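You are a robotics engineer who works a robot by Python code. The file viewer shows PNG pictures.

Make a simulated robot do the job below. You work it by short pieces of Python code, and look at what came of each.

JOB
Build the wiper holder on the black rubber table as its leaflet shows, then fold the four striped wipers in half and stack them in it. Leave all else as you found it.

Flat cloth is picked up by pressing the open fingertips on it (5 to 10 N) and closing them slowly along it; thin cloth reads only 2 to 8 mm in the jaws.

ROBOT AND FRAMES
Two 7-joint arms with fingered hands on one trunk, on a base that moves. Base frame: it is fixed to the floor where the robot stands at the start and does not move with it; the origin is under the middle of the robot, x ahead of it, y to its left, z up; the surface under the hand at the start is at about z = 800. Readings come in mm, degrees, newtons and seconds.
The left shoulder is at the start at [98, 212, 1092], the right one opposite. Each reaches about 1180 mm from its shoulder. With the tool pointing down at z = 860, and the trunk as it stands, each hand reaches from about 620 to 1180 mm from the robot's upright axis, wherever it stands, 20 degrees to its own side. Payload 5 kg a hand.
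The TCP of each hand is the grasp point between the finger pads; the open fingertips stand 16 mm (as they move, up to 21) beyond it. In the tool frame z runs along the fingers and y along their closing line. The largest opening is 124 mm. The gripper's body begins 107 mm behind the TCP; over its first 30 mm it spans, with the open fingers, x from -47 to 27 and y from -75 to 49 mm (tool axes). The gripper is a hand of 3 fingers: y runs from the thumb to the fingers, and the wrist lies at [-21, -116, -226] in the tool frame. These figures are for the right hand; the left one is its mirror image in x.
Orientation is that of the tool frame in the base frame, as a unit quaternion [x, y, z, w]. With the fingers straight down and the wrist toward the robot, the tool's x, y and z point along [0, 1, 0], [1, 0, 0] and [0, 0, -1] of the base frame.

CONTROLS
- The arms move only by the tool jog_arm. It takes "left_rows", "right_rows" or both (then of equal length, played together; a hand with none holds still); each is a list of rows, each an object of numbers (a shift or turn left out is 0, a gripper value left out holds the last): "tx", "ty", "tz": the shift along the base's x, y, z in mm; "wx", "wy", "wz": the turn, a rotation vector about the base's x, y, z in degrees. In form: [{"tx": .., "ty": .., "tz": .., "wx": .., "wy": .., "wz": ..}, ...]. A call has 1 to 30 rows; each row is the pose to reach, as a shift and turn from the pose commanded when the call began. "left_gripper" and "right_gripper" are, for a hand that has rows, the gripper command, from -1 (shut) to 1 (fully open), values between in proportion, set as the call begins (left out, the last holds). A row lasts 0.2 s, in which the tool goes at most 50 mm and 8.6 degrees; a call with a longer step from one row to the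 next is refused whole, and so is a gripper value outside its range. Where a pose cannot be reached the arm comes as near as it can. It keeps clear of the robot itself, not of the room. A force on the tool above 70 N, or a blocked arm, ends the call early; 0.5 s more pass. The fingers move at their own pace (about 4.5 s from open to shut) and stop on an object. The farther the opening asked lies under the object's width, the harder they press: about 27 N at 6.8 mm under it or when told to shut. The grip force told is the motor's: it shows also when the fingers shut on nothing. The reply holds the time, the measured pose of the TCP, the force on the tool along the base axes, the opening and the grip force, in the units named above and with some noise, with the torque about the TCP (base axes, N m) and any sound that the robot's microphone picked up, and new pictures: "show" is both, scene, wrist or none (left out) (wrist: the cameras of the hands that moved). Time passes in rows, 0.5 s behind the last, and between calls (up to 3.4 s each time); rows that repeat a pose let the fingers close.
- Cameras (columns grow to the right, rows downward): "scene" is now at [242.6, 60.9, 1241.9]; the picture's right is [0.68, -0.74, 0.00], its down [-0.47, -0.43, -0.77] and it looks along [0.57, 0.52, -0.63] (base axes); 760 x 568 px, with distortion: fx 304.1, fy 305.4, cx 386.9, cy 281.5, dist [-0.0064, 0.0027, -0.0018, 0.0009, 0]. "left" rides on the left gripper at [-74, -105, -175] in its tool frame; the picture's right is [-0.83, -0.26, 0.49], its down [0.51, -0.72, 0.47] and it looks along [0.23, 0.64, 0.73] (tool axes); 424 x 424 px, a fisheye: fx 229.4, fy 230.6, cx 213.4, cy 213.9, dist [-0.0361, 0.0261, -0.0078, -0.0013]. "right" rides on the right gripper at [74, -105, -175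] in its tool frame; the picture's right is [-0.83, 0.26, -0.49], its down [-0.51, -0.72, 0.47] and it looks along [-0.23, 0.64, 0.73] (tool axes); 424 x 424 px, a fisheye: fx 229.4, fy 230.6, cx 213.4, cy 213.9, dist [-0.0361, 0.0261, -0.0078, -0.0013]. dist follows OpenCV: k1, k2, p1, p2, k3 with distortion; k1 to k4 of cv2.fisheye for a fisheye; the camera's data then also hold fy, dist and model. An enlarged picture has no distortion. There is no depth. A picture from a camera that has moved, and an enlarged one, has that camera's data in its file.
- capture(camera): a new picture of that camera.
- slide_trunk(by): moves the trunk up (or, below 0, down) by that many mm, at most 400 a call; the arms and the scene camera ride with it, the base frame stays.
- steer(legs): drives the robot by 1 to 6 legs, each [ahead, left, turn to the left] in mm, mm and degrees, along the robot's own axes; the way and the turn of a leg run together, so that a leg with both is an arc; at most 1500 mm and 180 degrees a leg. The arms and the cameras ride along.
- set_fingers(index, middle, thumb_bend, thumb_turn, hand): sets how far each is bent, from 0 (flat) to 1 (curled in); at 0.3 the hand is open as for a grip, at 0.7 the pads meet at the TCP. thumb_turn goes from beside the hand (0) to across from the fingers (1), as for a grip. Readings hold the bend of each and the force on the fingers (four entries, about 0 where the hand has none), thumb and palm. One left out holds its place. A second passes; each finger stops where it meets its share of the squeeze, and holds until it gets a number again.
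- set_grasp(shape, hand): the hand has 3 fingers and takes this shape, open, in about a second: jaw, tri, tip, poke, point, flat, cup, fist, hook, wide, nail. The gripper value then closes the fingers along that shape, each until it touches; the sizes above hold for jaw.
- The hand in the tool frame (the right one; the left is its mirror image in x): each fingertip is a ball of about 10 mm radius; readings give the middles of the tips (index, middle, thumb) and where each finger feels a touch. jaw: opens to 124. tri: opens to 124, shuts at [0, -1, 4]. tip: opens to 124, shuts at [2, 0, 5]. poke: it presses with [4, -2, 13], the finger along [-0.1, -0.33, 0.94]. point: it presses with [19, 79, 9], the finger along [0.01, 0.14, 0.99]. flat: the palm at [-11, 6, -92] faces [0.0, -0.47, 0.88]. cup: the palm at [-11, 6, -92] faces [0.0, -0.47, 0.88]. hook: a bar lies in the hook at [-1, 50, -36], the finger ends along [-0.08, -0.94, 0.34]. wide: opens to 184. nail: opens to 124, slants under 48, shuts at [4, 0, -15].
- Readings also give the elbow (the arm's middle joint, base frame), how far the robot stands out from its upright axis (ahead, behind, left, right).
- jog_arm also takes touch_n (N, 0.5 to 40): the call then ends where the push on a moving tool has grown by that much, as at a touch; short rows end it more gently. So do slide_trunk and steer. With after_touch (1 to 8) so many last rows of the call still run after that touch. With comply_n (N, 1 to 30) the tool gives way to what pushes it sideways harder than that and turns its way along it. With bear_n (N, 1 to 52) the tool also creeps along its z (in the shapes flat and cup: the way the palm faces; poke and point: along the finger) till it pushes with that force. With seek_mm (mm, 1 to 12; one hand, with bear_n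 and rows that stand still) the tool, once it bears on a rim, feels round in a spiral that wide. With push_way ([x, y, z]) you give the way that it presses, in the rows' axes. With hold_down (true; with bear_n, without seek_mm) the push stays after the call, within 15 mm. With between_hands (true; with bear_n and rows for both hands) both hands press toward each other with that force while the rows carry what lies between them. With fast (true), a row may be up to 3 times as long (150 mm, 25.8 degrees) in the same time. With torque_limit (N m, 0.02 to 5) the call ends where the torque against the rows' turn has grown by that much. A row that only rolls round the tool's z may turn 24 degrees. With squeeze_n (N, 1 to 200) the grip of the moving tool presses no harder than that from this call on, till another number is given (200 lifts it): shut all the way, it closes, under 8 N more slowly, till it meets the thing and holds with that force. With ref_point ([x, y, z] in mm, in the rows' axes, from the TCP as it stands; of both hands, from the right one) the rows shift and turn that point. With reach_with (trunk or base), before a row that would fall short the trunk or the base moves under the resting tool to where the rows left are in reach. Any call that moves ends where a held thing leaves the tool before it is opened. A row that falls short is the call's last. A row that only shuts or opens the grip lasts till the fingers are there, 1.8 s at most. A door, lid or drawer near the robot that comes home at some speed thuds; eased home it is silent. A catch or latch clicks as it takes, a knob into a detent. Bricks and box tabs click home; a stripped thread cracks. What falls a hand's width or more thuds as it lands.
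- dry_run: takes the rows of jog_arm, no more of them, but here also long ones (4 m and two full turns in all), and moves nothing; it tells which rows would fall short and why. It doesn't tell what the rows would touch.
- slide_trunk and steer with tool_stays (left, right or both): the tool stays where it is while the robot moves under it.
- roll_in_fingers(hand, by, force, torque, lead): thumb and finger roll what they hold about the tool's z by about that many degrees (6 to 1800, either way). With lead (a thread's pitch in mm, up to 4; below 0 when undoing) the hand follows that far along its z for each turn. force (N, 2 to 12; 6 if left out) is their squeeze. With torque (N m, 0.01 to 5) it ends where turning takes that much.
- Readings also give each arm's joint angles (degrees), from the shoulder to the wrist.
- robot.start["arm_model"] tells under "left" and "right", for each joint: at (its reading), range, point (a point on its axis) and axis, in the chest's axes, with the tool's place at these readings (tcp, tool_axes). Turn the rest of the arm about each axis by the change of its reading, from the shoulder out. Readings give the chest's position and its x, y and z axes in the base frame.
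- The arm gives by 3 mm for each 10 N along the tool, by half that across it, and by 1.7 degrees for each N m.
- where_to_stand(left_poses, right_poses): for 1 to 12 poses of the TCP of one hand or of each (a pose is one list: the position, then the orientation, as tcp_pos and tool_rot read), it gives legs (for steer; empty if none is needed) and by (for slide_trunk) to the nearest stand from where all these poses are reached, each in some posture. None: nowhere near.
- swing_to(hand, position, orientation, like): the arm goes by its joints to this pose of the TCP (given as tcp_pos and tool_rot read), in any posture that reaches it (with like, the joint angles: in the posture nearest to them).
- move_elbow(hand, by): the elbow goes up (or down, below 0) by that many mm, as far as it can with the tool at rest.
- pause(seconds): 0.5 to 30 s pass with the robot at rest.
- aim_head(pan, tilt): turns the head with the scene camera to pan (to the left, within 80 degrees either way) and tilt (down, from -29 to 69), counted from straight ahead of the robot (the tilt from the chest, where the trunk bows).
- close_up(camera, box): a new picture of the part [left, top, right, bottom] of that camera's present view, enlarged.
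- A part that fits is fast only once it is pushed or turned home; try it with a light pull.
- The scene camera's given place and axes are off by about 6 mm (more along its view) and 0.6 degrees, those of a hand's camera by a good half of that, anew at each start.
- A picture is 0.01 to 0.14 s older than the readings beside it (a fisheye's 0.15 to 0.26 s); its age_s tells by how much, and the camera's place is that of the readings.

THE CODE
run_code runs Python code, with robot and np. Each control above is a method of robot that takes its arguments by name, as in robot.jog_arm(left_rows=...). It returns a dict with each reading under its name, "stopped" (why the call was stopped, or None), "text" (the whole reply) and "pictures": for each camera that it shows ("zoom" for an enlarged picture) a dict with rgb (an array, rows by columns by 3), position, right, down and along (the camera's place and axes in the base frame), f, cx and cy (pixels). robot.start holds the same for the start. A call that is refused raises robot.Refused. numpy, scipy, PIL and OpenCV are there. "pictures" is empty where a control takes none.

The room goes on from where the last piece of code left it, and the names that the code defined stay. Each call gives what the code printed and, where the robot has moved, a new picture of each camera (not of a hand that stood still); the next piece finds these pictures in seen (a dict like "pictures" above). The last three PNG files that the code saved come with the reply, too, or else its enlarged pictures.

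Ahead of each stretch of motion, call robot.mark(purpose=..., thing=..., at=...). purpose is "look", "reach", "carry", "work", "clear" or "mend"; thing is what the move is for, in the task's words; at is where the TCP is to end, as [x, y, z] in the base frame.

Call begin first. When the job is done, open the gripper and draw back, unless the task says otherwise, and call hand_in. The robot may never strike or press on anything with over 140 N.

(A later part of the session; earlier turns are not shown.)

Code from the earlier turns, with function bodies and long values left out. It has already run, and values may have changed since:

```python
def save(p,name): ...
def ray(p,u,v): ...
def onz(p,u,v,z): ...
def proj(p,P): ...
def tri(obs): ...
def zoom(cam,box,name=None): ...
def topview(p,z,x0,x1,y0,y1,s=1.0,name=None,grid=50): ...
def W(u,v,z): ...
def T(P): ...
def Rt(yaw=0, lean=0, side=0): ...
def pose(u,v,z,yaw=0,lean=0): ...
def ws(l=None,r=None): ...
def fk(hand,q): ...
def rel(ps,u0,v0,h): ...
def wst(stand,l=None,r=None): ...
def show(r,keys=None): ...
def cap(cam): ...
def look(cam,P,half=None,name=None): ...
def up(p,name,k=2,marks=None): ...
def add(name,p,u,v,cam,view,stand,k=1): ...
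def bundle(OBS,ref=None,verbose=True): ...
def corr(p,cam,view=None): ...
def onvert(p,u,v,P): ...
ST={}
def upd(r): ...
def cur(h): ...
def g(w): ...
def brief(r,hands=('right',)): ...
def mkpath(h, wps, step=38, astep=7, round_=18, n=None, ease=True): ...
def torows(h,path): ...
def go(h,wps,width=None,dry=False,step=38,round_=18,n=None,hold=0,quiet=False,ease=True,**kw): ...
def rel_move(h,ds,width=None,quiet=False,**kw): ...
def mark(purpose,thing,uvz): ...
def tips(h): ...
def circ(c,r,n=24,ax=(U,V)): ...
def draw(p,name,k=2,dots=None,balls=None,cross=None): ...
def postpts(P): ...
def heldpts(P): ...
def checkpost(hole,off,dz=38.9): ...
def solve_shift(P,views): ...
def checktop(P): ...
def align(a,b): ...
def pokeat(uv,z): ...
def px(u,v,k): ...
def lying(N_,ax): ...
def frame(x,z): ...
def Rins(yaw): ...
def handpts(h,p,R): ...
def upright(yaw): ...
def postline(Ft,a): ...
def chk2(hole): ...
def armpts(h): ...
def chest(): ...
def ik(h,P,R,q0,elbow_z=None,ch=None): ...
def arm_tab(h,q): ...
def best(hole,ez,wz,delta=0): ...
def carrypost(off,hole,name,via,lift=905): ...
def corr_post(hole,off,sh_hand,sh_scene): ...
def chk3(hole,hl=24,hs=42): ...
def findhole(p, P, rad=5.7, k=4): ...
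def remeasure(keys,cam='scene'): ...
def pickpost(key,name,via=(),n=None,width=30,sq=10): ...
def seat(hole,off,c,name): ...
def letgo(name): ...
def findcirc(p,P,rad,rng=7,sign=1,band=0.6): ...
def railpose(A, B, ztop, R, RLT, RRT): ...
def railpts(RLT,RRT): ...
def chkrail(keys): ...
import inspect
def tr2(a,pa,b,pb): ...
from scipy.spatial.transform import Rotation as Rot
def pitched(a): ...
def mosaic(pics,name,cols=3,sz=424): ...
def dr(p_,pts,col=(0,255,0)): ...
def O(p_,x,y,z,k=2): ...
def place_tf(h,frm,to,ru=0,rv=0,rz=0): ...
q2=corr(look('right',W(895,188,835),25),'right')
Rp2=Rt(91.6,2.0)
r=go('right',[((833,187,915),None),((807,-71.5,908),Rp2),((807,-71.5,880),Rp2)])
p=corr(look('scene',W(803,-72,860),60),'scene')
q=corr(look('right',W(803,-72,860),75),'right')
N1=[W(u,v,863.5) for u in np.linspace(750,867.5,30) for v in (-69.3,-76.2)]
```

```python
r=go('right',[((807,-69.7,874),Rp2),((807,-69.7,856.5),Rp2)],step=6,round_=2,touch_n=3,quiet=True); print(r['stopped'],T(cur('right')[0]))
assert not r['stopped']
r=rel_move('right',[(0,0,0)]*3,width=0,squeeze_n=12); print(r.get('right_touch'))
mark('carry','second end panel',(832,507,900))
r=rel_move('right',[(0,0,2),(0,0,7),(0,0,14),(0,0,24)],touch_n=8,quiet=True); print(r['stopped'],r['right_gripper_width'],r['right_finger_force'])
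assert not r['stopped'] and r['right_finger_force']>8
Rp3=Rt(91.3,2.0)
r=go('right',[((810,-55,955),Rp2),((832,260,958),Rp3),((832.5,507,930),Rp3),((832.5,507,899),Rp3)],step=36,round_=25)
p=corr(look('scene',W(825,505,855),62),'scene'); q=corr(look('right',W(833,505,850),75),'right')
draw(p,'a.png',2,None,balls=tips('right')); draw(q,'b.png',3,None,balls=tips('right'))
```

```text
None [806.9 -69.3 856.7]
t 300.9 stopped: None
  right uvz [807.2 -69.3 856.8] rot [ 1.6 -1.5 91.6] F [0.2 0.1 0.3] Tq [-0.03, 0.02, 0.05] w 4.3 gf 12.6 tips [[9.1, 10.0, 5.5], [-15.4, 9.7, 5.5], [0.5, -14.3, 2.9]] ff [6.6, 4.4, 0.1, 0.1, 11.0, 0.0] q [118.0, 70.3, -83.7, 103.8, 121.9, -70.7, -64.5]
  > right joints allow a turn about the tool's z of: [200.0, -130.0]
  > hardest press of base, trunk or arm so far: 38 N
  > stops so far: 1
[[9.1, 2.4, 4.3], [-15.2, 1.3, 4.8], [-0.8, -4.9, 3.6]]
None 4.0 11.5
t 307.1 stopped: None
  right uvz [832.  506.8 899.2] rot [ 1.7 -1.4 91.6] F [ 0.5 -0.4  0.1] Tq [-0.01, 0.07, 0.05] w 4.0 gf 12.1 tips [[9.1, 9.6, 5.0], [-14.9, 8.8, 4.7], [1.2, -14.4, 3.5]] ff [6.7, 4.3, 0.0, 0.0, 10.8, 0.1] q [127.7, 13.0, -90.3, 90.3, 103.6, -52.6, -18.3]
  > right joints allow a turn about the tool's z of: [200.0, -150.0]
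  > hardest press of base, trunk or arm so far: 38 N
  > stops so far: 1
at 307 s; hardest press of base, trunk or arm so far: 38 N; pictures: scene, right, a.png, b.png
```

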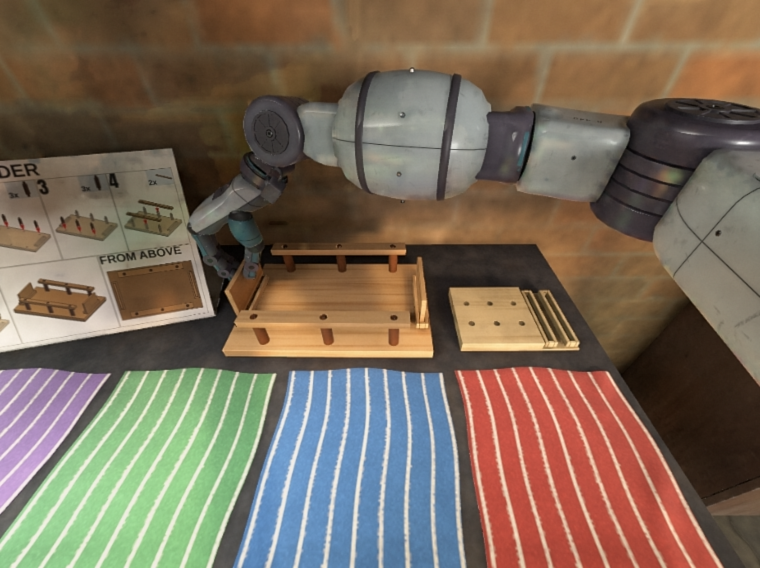

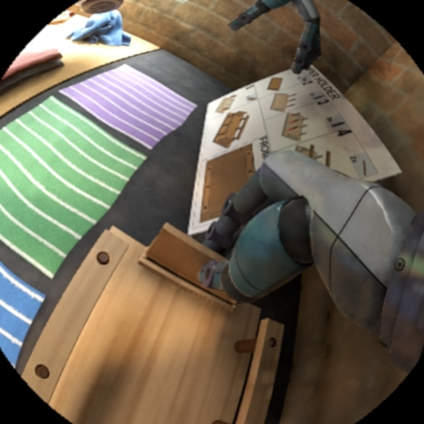

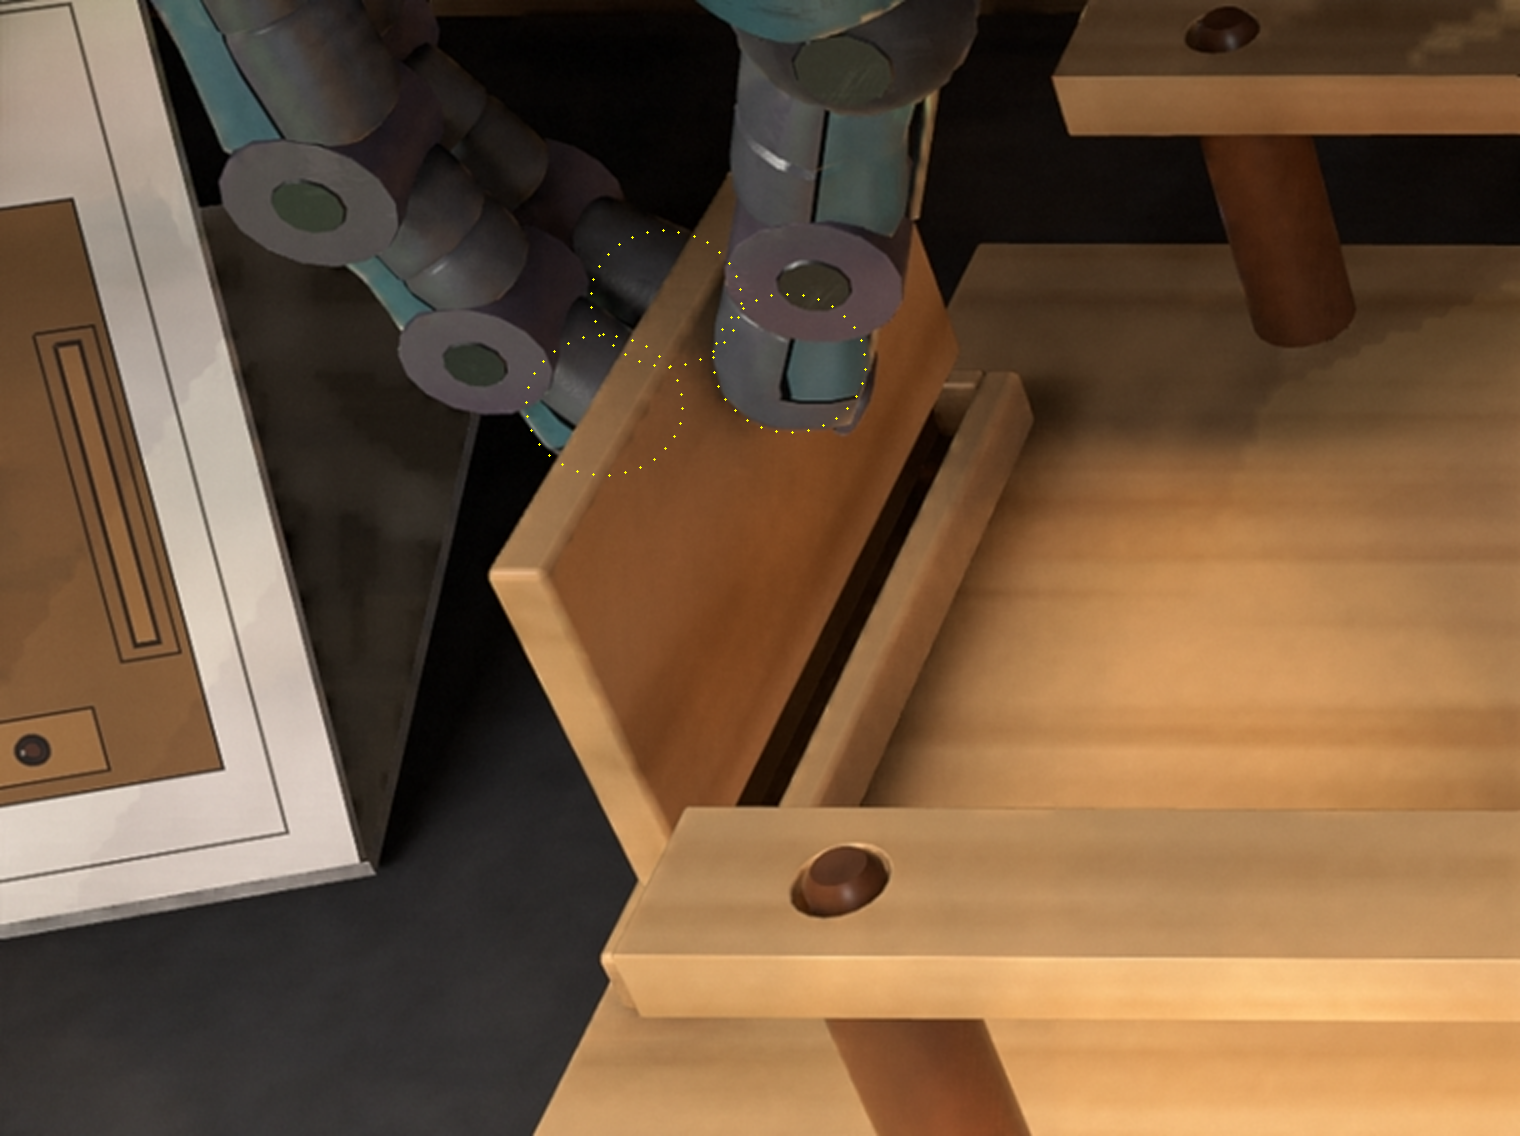

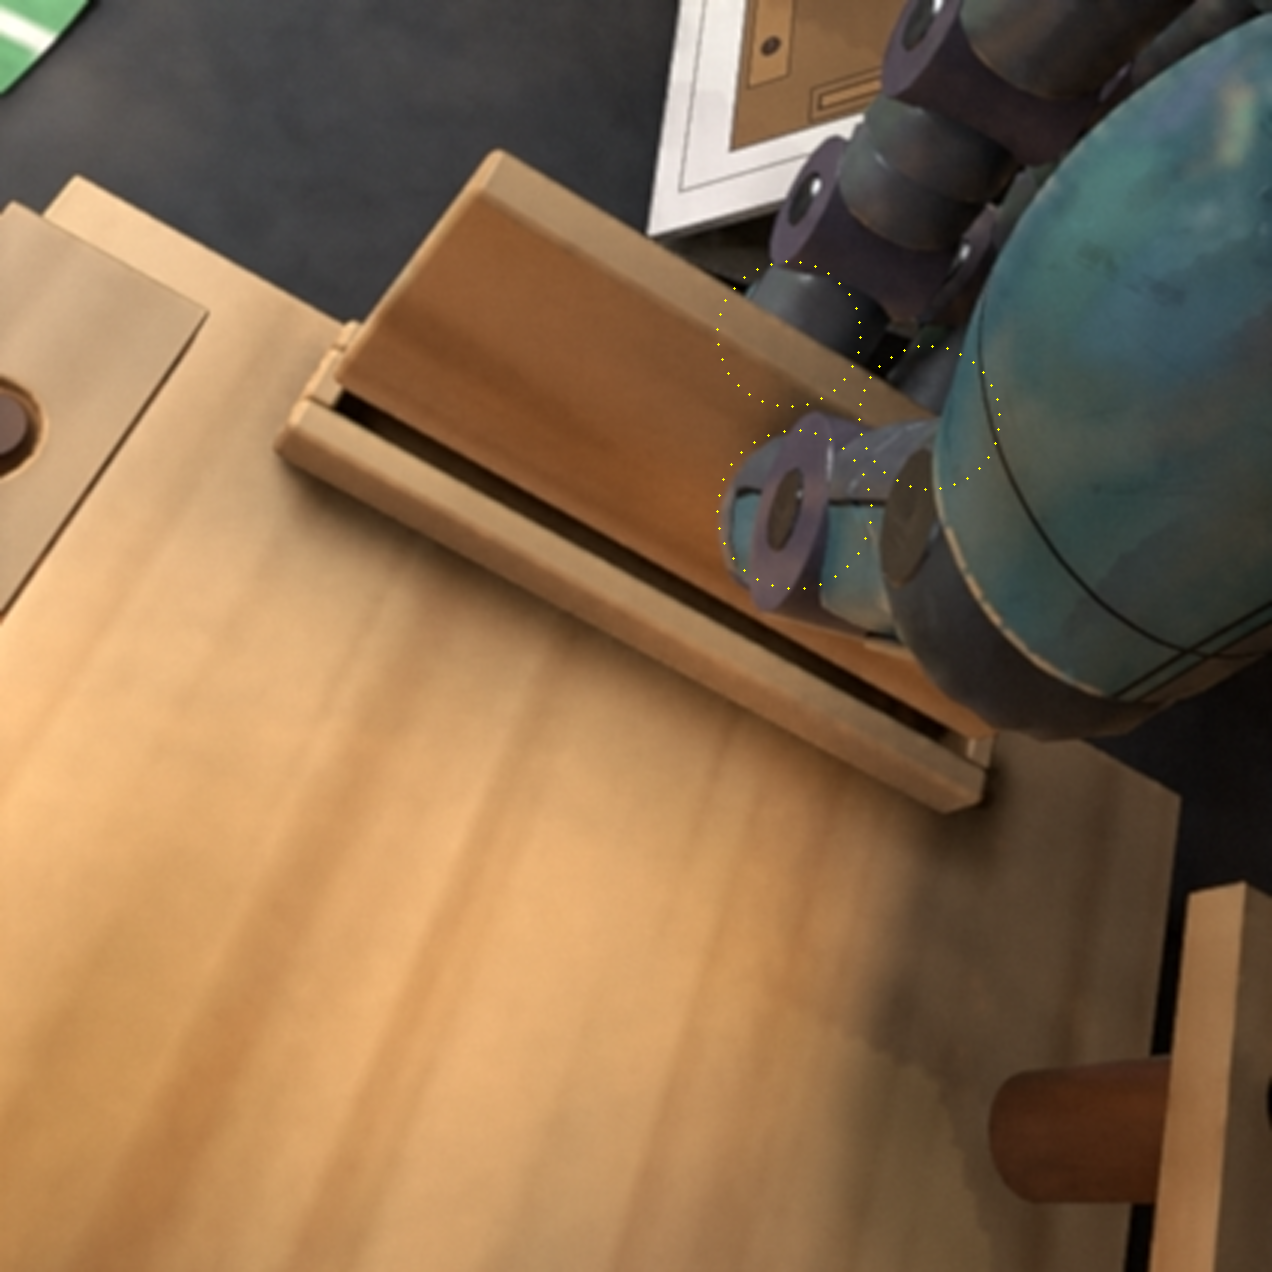

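```python
res={}
for nm,pa_,pb_ in [('NTL',(490,572),(498,150)),('NTR',(543,571),(480,191)),('FBR',(958,351),(983,738)),('slotFRi',(979,387),(968,762)),('slotFRo',(1019,374),(983,800)),('slotFRbot',(1033,418),(946,812))]:
    o=tr2(p,px(*pa_,2),q,px(*pb_,3)); res[nm]=T(o[0]); print(nm,T(o[0]),round(o[1][0],2))
for zs in (834,836,838):
    print(zs,'slotNR',O(q,333,408,zs,3),'slotFR',O(q,968,762,zs,3), 'scene FR',O(p,979,387,zs),'scene edge',O(p,779,803,zs))
for zb in (846,848,850):
    print(zb,'NBR',O(q,337,383,zb,3),'FBR',O(q,983,738,zb,3),'scene FBR',O(p,958,351,zb),'edge',O(p,737,803,zb))
q1=corr(look('right',W(775,505,840),22),'right'); q2=corr(look('right',W(895,505,840),25),'right')
up(q1,'a.png',2); up(q2,'b.png',2)
```

```text
NTL [774.2 508.6 907.3] 0.04
NTR [774.8 502.1 907. ] 0.07
FBR [896.1 502.2 843.3] 0.1
slotFRi [901.5 503.4 830.8] 0.17
slotFRo [907.  499.1 829.1] 0.21
slotFRbot [905.2 498.  820.6] 0.07
834 slotNR [777.  503.1 834. ] slotFR [899.7 501.7 834. ] scene FR [897.8 501.6 834. ] scene edge [801.7 502.5 834. ]
836 slotNR [776.9 502.2 836. ] slotFR [898.5 500.8 836. ] scene FR [895.4 500.4 836. ] scene edge [799.8 501.3 836. ]
838 slotNR [776.8 501.3 838. ] slotFR [897.4 499.9 838. ] scene FR [893.1 499.1 838. ] scene edge [797.9 500.  838. ]
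846 NBR [775.  501.2 846. ] FBR [894.5 501.  846. ] scene FBR [892.9 500.4 846. ] edge [790.4 501.1 846. ]
848 NBR [774.8 500.3 848. ] FBR [893.4 500.1 848. ] scene FBR [890.5 499.1 848. ] edge [788.5 499.8 848. ]
850 NBR [774.7 499.3 850. ] FBR [892.2 499.1 850. ] scene FBR [888.1 497.8 850. ] edge [786.7 498.5 850. ]
at 307 s; hardest press of base, trunk or arm so far: 38 N; pictures: a.png, b.png
```

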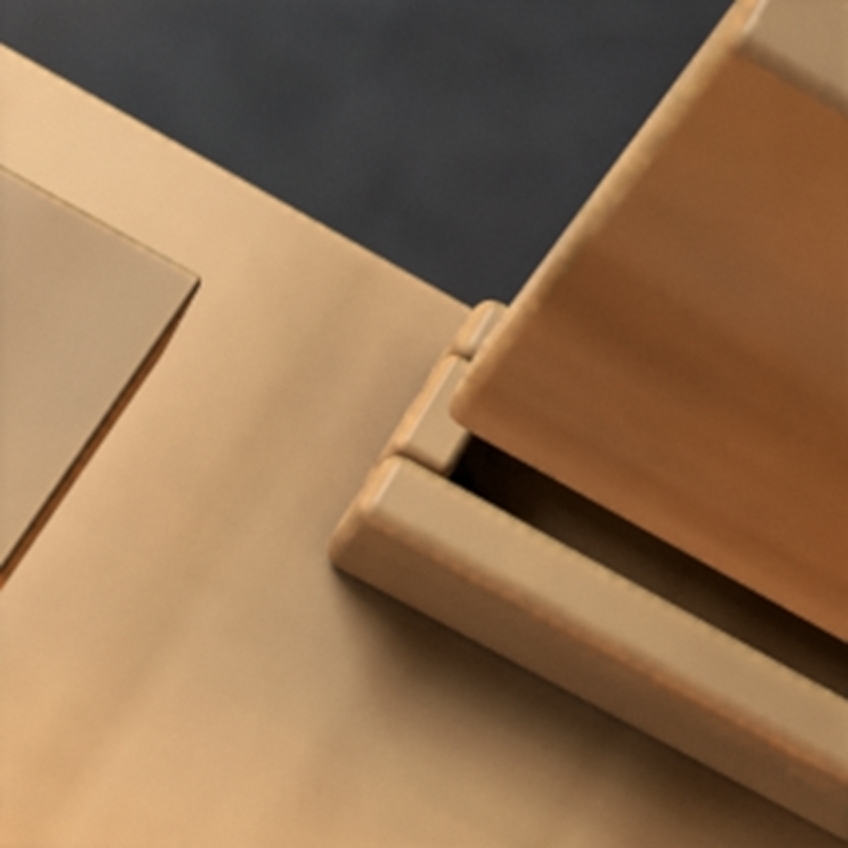

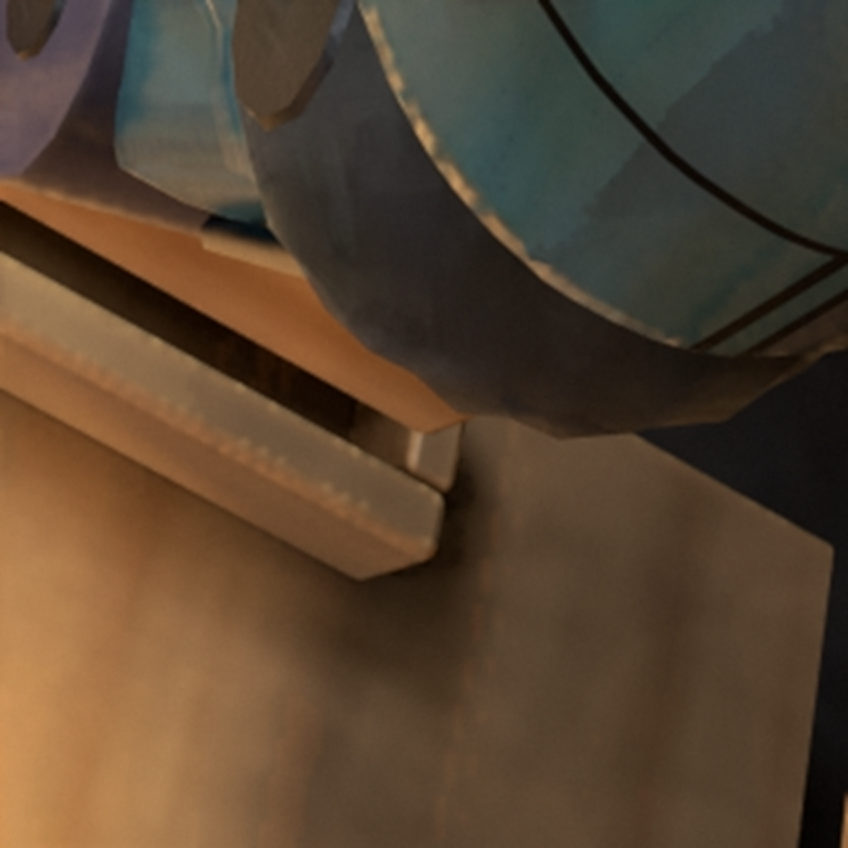

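```python
print(O(q2,424,434,845),O(q2,408,470,832),O(q1,450,415,845),O(q1,446,476,832))
t1,Rn=place_tf('right',(834.8,505.0,845),(839.1,507.6,834.5),rv=-0.5,rz=-0.6); print(t1)
mark('carry','second end panel',(t1[0],t1[1],874))
r=go('right',[(t1+np.array([0,0,4]),Rn),(t1,Rn)],n=4,touch_n=3)
q1=corr(look('right',W(777,507,834),18),'right'); q2=corr(look('right',W(897,507,834),20),'right')
p=corr(look('scene',W(880,505,834),25),'scene')
up(q1,'a.png',2); up(q2,'b.png',2); up(p,'c.png',1)
```

```text
[893.9 500.5 845. ] [900.6 503.2 832. ] [774.4 502.  845. ] [777.2 503.7 832. ]
[835.8 509.4 888.7]
t 308.4 stopped: None
  right uvz [836.1 509.6 888.4] rot [ 1.3 -1.9 90.7] F [ 0.3 -0.3 -0.3] Tq [0.02, 0.04, 0.03] w 4.0 gf 12.5 tips [[9.1, 9.6, 5.0], [-14.9, 8.8, 4.7], [1.2, -14.4, 3.5]] ff [6.7, 4.2, 0.0, 0.0, 10.9, 0.0] q [127.6, 12.7, -91.6, 90.1, 102.7, -51.0, -17.7]
  > right joints allow a turn about the tool's z of: [190.0, -150.0]
  > hardest press of base, trunk or arm so far: 38 N
  > stops so far: 1
at 308 s; hardest press of base, trunk or arm so far: 38 N; pictures: scene, right, a.png, b.png, c.png
```

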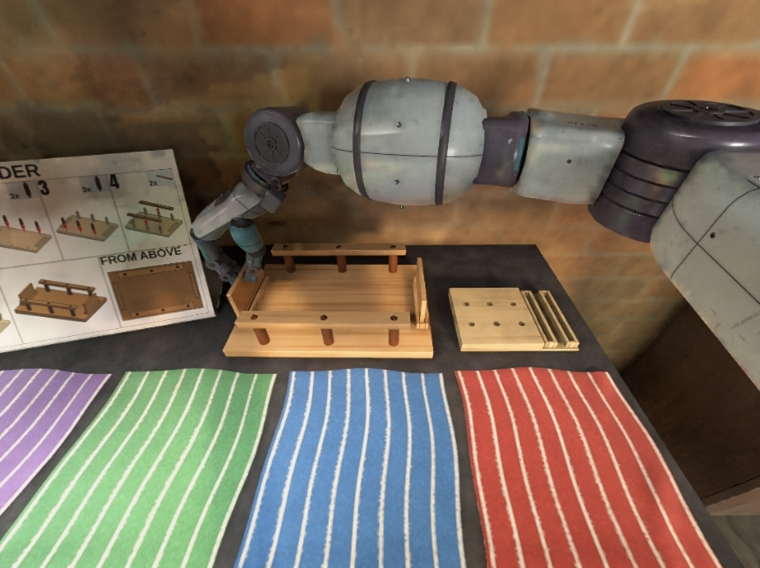

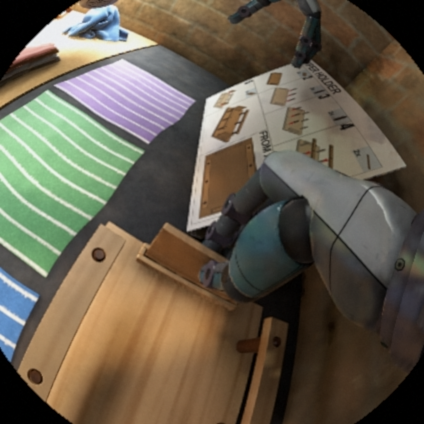

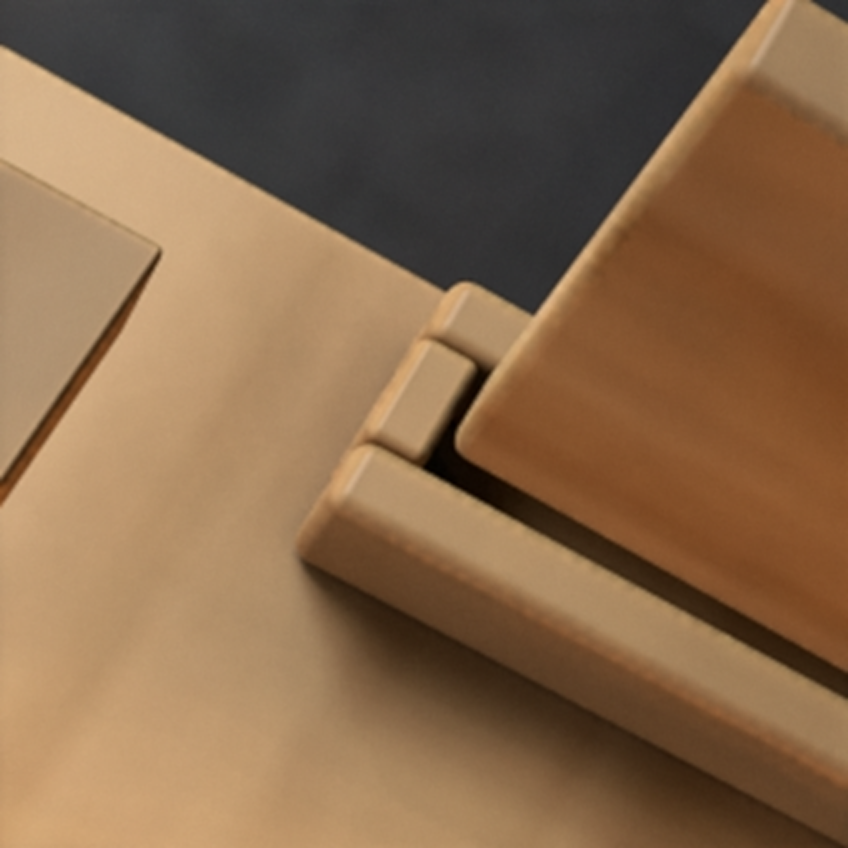

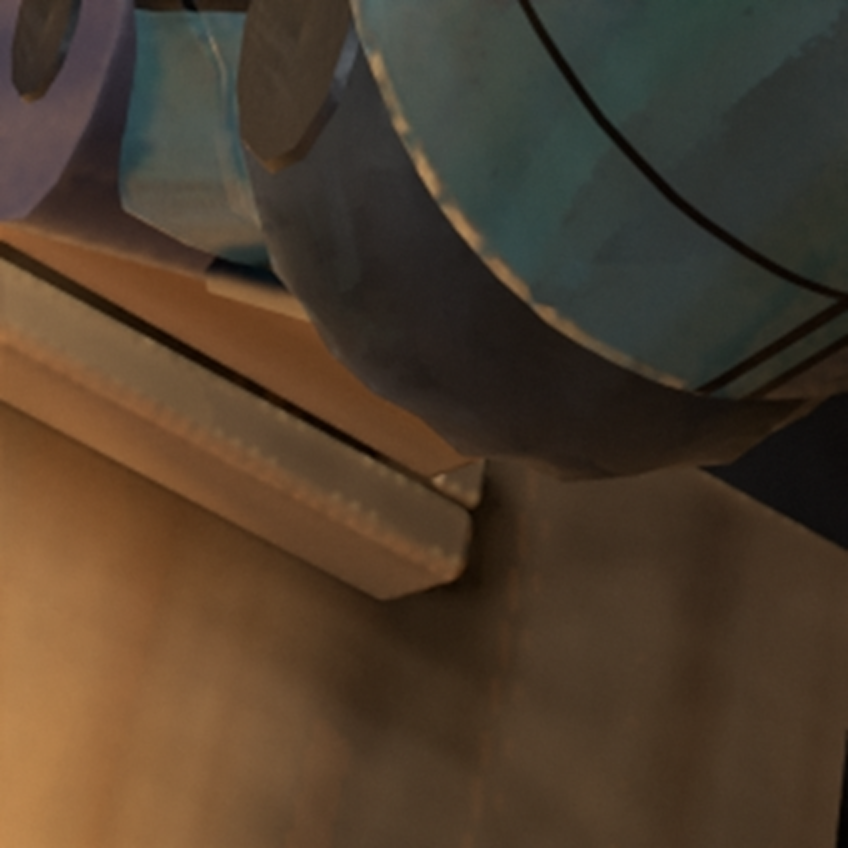

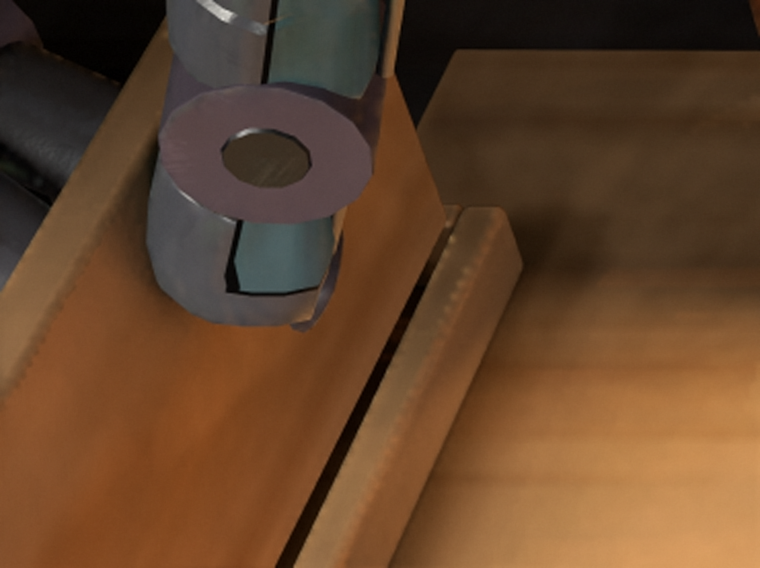

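```python
P0,Rc=cur('right'); t=T(P0)
Rn=Rot.from_rotvec([0,0,np.radians(0.6)])*Rc
r=go('right',[(t+np.array([0,0.6,-0.5]),Rn),(t+np.array([0,0.6,-18]),Rn)],n=7,round_=0.3,ease=False,touch_n=3.5)
p=corr(look('scene',W(825,505,855),62),'scene'); q=corr(look('right',W(833,505,850),75),'right')
up(p,'a.png',1); up(q,'b.png',2)
```

```text
t 310.5 stopped: stopped in row 7 (right hand): the force on the tool changed by as much as was asked; the commanded pose now lies on the row's line, as far along as the tool got
  right uvz [836.2 509.9 874.9] rot [ 1.3 -1.9 91.3] F [ 0.8 -0.5  0.9] Tq [-0.01, 0.08, 0.05] w 4.0 gf 11.8 tips [[9.1, 9.6, 5.0], [-14.9, 8.8, 4.7], [1.2, -14.4, 3.5]] ff [7.0, 4.4, 0.1, 0.0, 11.4, 0.0] q [126.3, 12.6, -91.7, 89.8, 102.0, -50.9, -18.6]
  > right joints allow a turn about the tool's z of: [190.0, -150.0]
  > hardest press of base, trunk or arm so far: 38 N
  > stops so far: 1
  > stopped in row 7 (right hand): the force on the tool changed by as much as was asked; the commanded pose now lies on the row's line, as far along as the tool got
at 310 s; hardest press of base, trunk or arm so far: 38 N; pictures: scene, right, a.png, b.png
```

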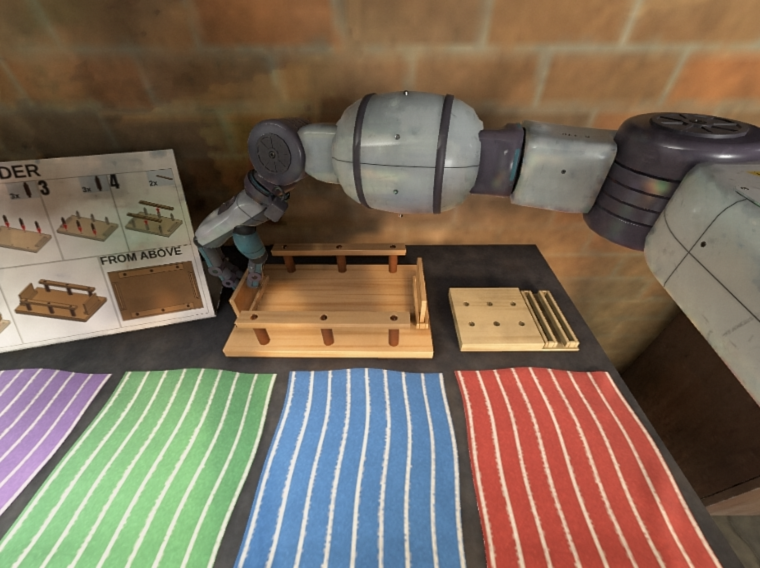

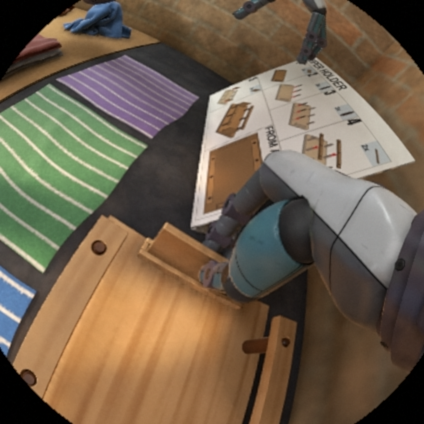

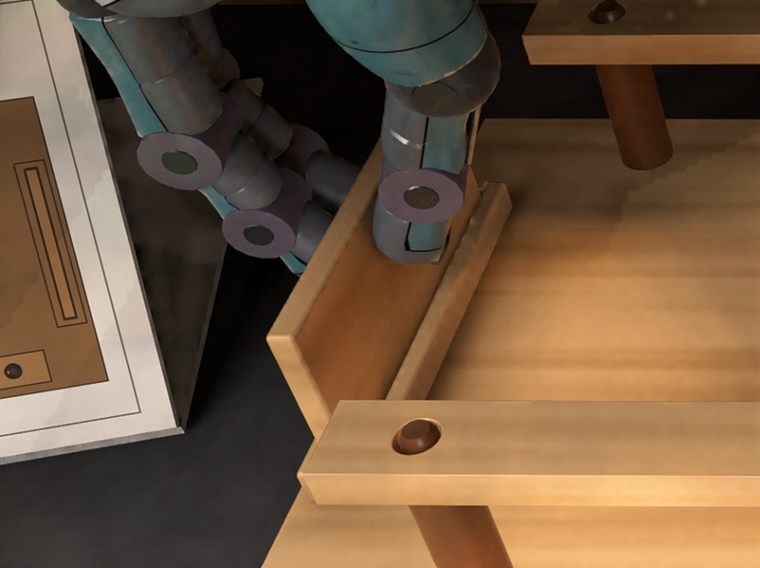

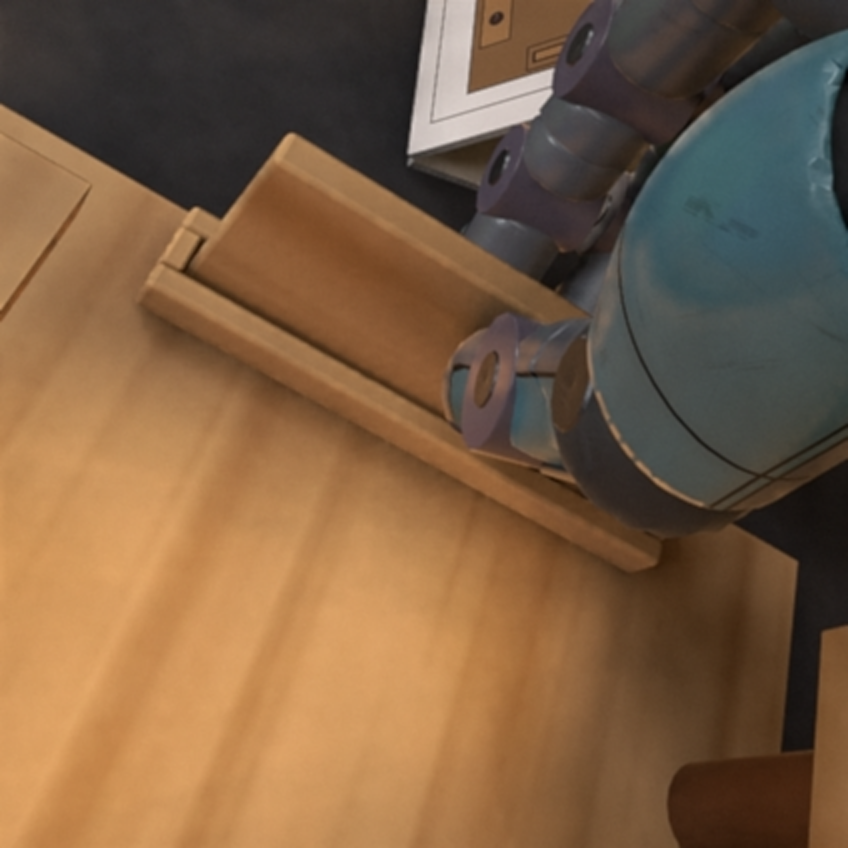

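```python
p=corr(cap('scene'),'scene')
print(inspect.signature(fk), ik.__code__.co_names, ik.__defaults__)
print(ST['chest position'],ST['chest axes'],ST['robot x, y, heading'],ST['stands out'],ST['trunk travel left (down, up)'])
print('left',T(cur('left')[0]),ST['left_joint angles'],[np.round(x) for x in armpts('left')])
print(robot.start['arm_model']['left'])
a=zoom('scene',[270,360,480,568],'a.png')
b=zoom('scene',[440,350,730,568],'b.png')
```

```text
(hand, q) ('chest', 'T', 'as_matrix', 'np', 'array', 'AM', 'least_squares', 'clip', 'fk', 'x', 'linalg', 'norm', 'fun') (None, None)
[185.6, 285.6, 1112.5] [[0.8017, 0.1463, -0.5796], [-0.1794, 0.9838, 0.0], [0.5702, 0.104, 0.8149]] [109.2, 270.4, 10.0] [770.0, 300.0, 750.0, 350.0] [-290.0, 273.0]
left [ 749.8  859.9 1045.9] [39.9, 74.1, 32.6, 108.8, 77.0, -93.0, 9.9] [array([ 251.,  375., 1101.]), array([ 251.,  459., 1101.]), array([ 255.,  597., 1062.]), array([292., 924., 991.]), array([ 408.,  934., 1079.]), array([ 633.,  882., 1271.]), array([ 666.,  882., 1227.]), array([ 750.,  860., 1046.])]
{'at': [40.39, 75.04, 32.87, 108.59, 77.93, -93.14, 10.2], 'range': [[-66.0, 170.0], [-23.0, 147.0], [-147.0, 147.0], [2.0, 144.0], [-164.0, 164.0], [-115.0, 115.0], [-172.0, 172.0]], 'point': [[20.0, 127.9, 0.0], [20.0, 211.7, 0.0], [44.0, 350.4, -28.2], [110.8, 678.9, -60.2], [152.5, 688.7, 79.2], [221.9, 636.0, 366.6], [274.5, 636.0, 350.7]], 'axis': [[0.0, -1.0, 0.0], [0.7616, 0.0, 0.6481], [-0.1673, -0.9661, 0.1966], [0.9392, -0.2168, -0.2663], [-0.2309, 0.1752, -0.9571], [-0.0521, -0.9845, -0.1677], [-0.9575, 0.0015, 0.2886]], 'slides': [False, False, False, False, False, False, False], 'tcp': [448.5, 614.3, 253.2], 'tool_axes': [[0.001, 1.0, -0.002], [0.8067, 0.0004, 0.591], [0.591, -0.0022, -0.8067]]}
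at 310 s; hardest press of base, trunk or arm so far: 38 N; pictures: a.png, b.png
```

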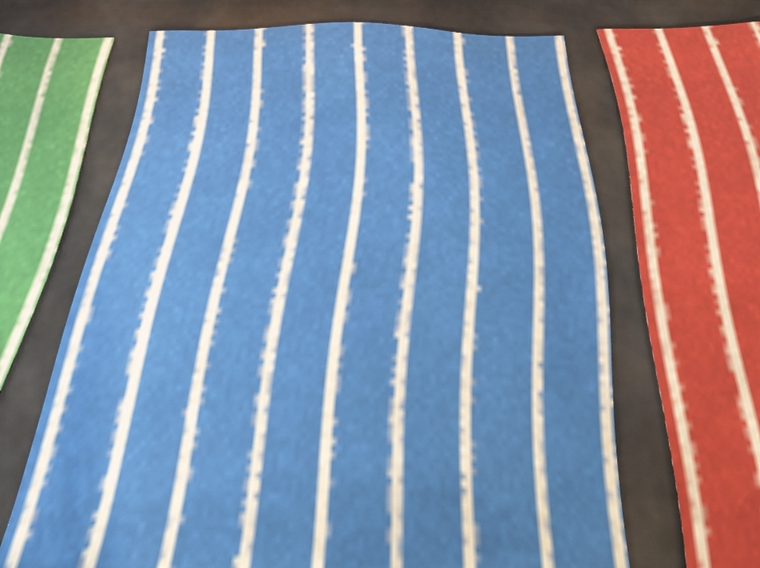

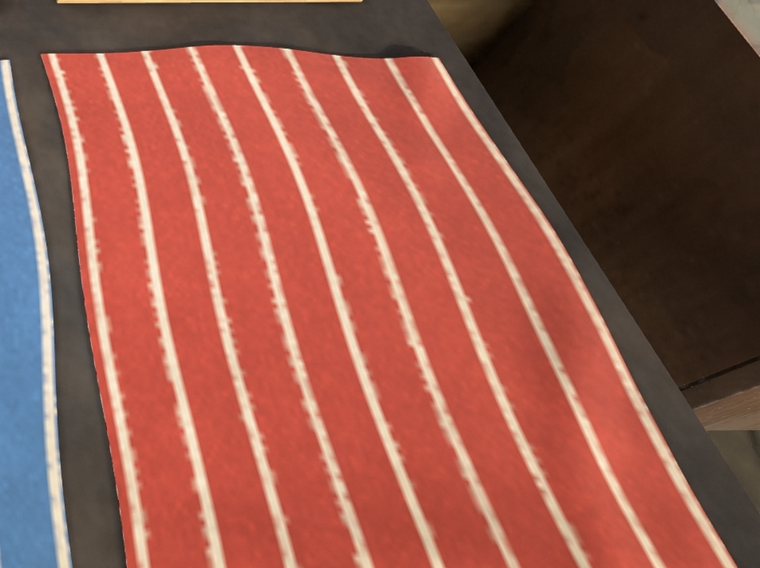

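```python
from scipy.optimize import least_squares
MOD=robot.start['arm_model']
def fk2(h,q):
    m=MOD[h]; R=np.eye(3); t=np.zeros(3); pts=[]
    for i in range(7):
        a=R@np.array(m['axis'][i]); pnt=R@np.array(m['point'][i])+t; pts.append(pnt)
        Ri=Rot.from_rotvec(a/np.linalg.norm(a)*np.radians(q[i]-m['at'][i])).as_matrix()
        R=Ri@R; t=Ri@(t-pnt)+pnt
    return R@np.array(m['tcp'])+t, R@np.array(m['tool_axes']).T, np.array(pts)
def chest_at(u,v,hd,dz=0):
    # table coords; hd heading relative to table
    Rz=Rot.from_euler('z',hd,degrees=True).as_matrix()
    Ry=Rot.from_euler('y',35.5,degrees=True).as_matrix()
    return np.array([u,v,1110+dz])+Rz@np.array([78,0,0]), Rz@Ry
RTB=Rot.from_euler('z',-10.5,degrees=True)   # base->table
def ik2(h,P,R,ch,q0,ez=None,w=0.02):
    c,C=ch; Rm=(RTB*R).as_matrix(); rg=np.array(MOD[h]['range'])
    def f(q):
        p,Rq,pts=fk2(h,q)
        e=list(c+C@p-np.array(P))+list(Rot.from_matrix((C@Rq)@Rm.T).as_rotvec()*300)
        if ez is not None: e.append(w*((c+C@pts[3])[2]-ez))
        return e
    s=least_squares(f,np.clip(q0,rg[:,0]+1,rg[:,1]-1),bounds=(rg[:,0],rg[:,1]))
    p,Rq,pts=fk2(h,s.x)
    marg=np.min(np.minimum(s.x-rg[:,0],rg[:,1]-s.x))
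    return s.x,np.linalg.norm(s.fun[:6]),marg,(c+(C@pts.T).T)
# check against the present pose
c=T(np.array(ST['chest position'])); print(c, T(np.array([109.2,270.4,0])))
print(ik2('right',T(cur('right')[0]),cur('right')[1],chest_at(156.6,246,-0.5),ST['right_joint angles'],ez=T(np.array(ST['right_elbow']))[2])[:3])
qR=[130,20,-92,120,60,-90,95]; qL=[130,20,92,120,-60,-90,-95]
for qL_ in ([130,20,92,120,-60,-90,-95],[40,74,33,109,77,-93,10]):
    o=ik2('left',(568,380,818),Rt(-10,0),chest_at(0,246,0),qL_,ez=1080); print(np.round(o[0]),o[1:3],np.round(o[3][3]))
print(np.round(ik2('right',(568,190,818),Rt(10,0),chest_at(0,246,0),qR,ez=1080)[0]))
```

```text
[ 234.5  247.  1112.5] [156.6 246.    0. ]
(array([126.7,  12. , -91.7,  89.5, 102.4, -50.9, -18.7]), np.float64(2.4742346337363515e-13), np.float64(35.00466336871844))
[ 167.  -23.  147.  140.  -56.  -70. -130.] (np.float64(114.23988617559799), np.float64(3.552713678800501e-15)) [ 450.  289. 1373.]
[122.  60. -96. 142.  46. -76.  78.] (np.float64(4.0010618076322437e-13), np.float64(2.0318313500235092)) [ 366.  853. 1080.]
[123.  47. -97. 140.  46. -82.  87.]
at 310 s; hardest press of base, trunk or arm so far: 38 N; pictures: none, as the robot has not moved
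```

```python
q0=[122,45,-96,130,46,-80,80]
def marg(h,P,R,ch):
    best=None
    for ez in (1060,1150):
        o=ik2(h,P,R,ch,q0,ez=ez)
        m=o[2] if o[1]<1 else -o[1]
        if best is None or m>best[0]: best=(m,o)
    return best
def test(ch,uc,vc,z,lean=0,yaw=8):
    a=marg('left',(uc,vc+95,z),Rt(-yaw,lean),ch); b=marg('right',(uc,vc-95,z),Rt(yaw,lean),ch)
    return a,b
for st in [(-40,246,0),(-80,246,0),(-120,246,0),(-80,246,20),(-80,246,-15),(-40,246,30),(-80,100,0)]:
    ch=chest_at(*st); s=str(st)
    for nm,uc,vc,z,ln in [('red',568,12,818,0),('blue',568,285,818,0),('green',568,557,818,0),('purple',568,828,818,0),('hold',875,347,842,12),('holdup',765,347,1010,0)]:
        a,b=test(ch,uc,vc,z,ln); s+=' | %s %d %d'%(nm,a[0],b[0])
    print(s)
```

```text
(-40, 246, 0) | red 22 11 | blue 7 9 | green 15 30 | purple 43 0 | hold 47 49 | holdup 35 32
(-80, 246, 0) | red 27 16 | blue 12 14 | green 20 31 | purple 48 0 | hold 50 49 | holdup 36 34
(-120, 246, 0) | red 32 21 | blue 18 20 | green 26 31 | purple 53 -1 | hold 50 46 | holdup 36 36
(-80, 246, 20) | red 20 10 | blue 24 4 | green 30 22 | purple 54 23 | hold 38 45 | holdup 38 32
(-80, 246, -15) | red 18 23 | blue 5 23 | green 16 16 | purple 32 -103 | hold 46 28 | holdup 29 31
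(-40, 246, 30) | red 10 4 | blue 24 -30 | green 30 12 | purple 52 27 | hold 28 33 | holdup 33 25
(-80, 100, 0) | red 16 12 | blue 14 23 | green 33 15 | purple 59 -112 | hold 52 34 | holdup 34 31
at 310 s; hardest press of base, trunk or arm so far: 38 N; pictures: none, as the robot has not moved
```

```python
def stand_now():
    x,y,hd=ST['robot x, y, heading']; t=T(np.array([x,y,0.])); return t[0],t[1],hd-10.5
def as_if(st,uvz,R):
    u0,v0,h0=stand_now(); dR=Rot.from_euler('z',h0-st[2],degrees=True)
    d=dR.apply(np.array([uvz[0]-st[0],uvz[1]-st[1],0.]))
    return np.array([u0+d[0],v0+d[1],uvz[2]]),dR*R
def rows_abs(h,wps):
    P0,R0_=cur(h); rows=[]
    for uvz,R in wps:
        d=W(*uvz)-P0; w=(R*R0_.inv()).as_rotvec(degrees=True)
        rows.append(dict(tx=float(d[0]),ty=float(d[1]),tz=float(d[2]),wx=float(w[0]),wy=float(w[1]),wz=float(w[2])))
    return rows
def seq(vc,yaw=8,half=95):
    S=[(568,vc,950,0),(568,vc,818,1.5),(568,vc,1030,0),(770,347,1030,0),(770,347,950,0),(875,347,842,12),(860,347,950,12)]
    L=[((u,v+half,z),Rt(-yaw,ln)) for u,v,z,ln in S]; Rr=[((u,v-half,z),Rt(yaw,ln)) for u,v,z,ln in S]
    return L,Rr
for st in [(-80,246,0),(-100,246,10)]:
    for nm,vc in [('red',12),('blue',285),('green',557),('purple',828)]:
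        L,Rr=seq(vc)
        L=[as_if(st,*w) for w in L]; Rr=[as_if(st,*w) for w in Rr]
        try:
            o=robot.dry_run(left_rows=rows_abs('left',L),right_rows=rows_abs('right',Rr))
            print(st,nm,o['text'][:700].split('left fingertips')[0].replace('\n',' / '))
        except Exception as e: print(st,nm,'ERR',e)
```

```text
(-80, 246, 0) red every row is in reach / 
(-80, 246, 0) blue every row is in reach / 
(-80, 246, 0) green every row is in reach / 
(-80, 246, 0) purple every row is in reach / 
(-100, 246, 10) red every row is in reach / 
(-100, 246, 10) blue every row is in reach / 
(-100, 246, 10) green every row is in reach / 
(-100, 246, 10) purple every row is in reach /
at 310 s; hardest press of base, trunk or arm so far: 38 N; pictures: scene
```

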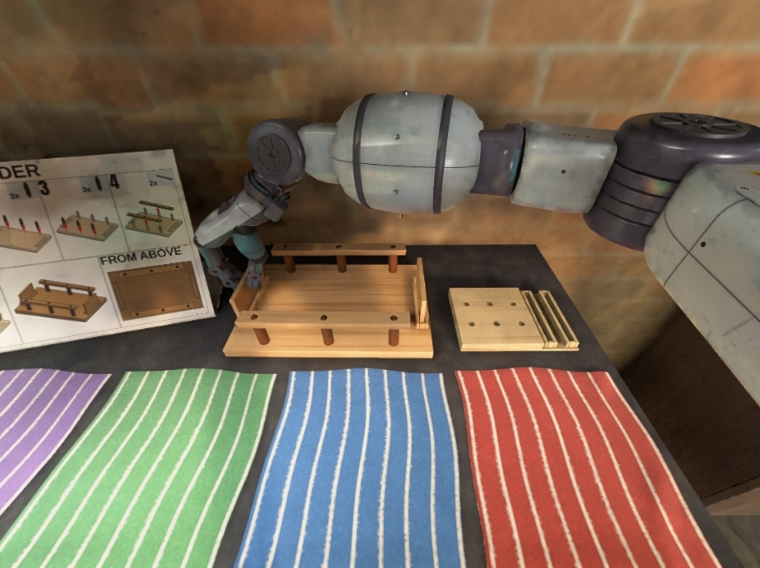

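```python
q=cap('right'); up(q,'a.png',2)
l=cap('left'); up(l,'b.png',2)
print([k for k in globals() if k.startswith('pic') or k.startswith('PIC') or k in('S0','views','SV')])
print(robot.start['pictures'].keys())
up(robot.start['pictures']['scene'],'c.png',1.5)
```

```text
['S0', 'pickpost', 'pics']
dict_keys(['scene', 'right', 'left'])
at 310 s; hardest press of base, trunk or arm so far: 38 N; pictures: a.png, b.png, c.png
```

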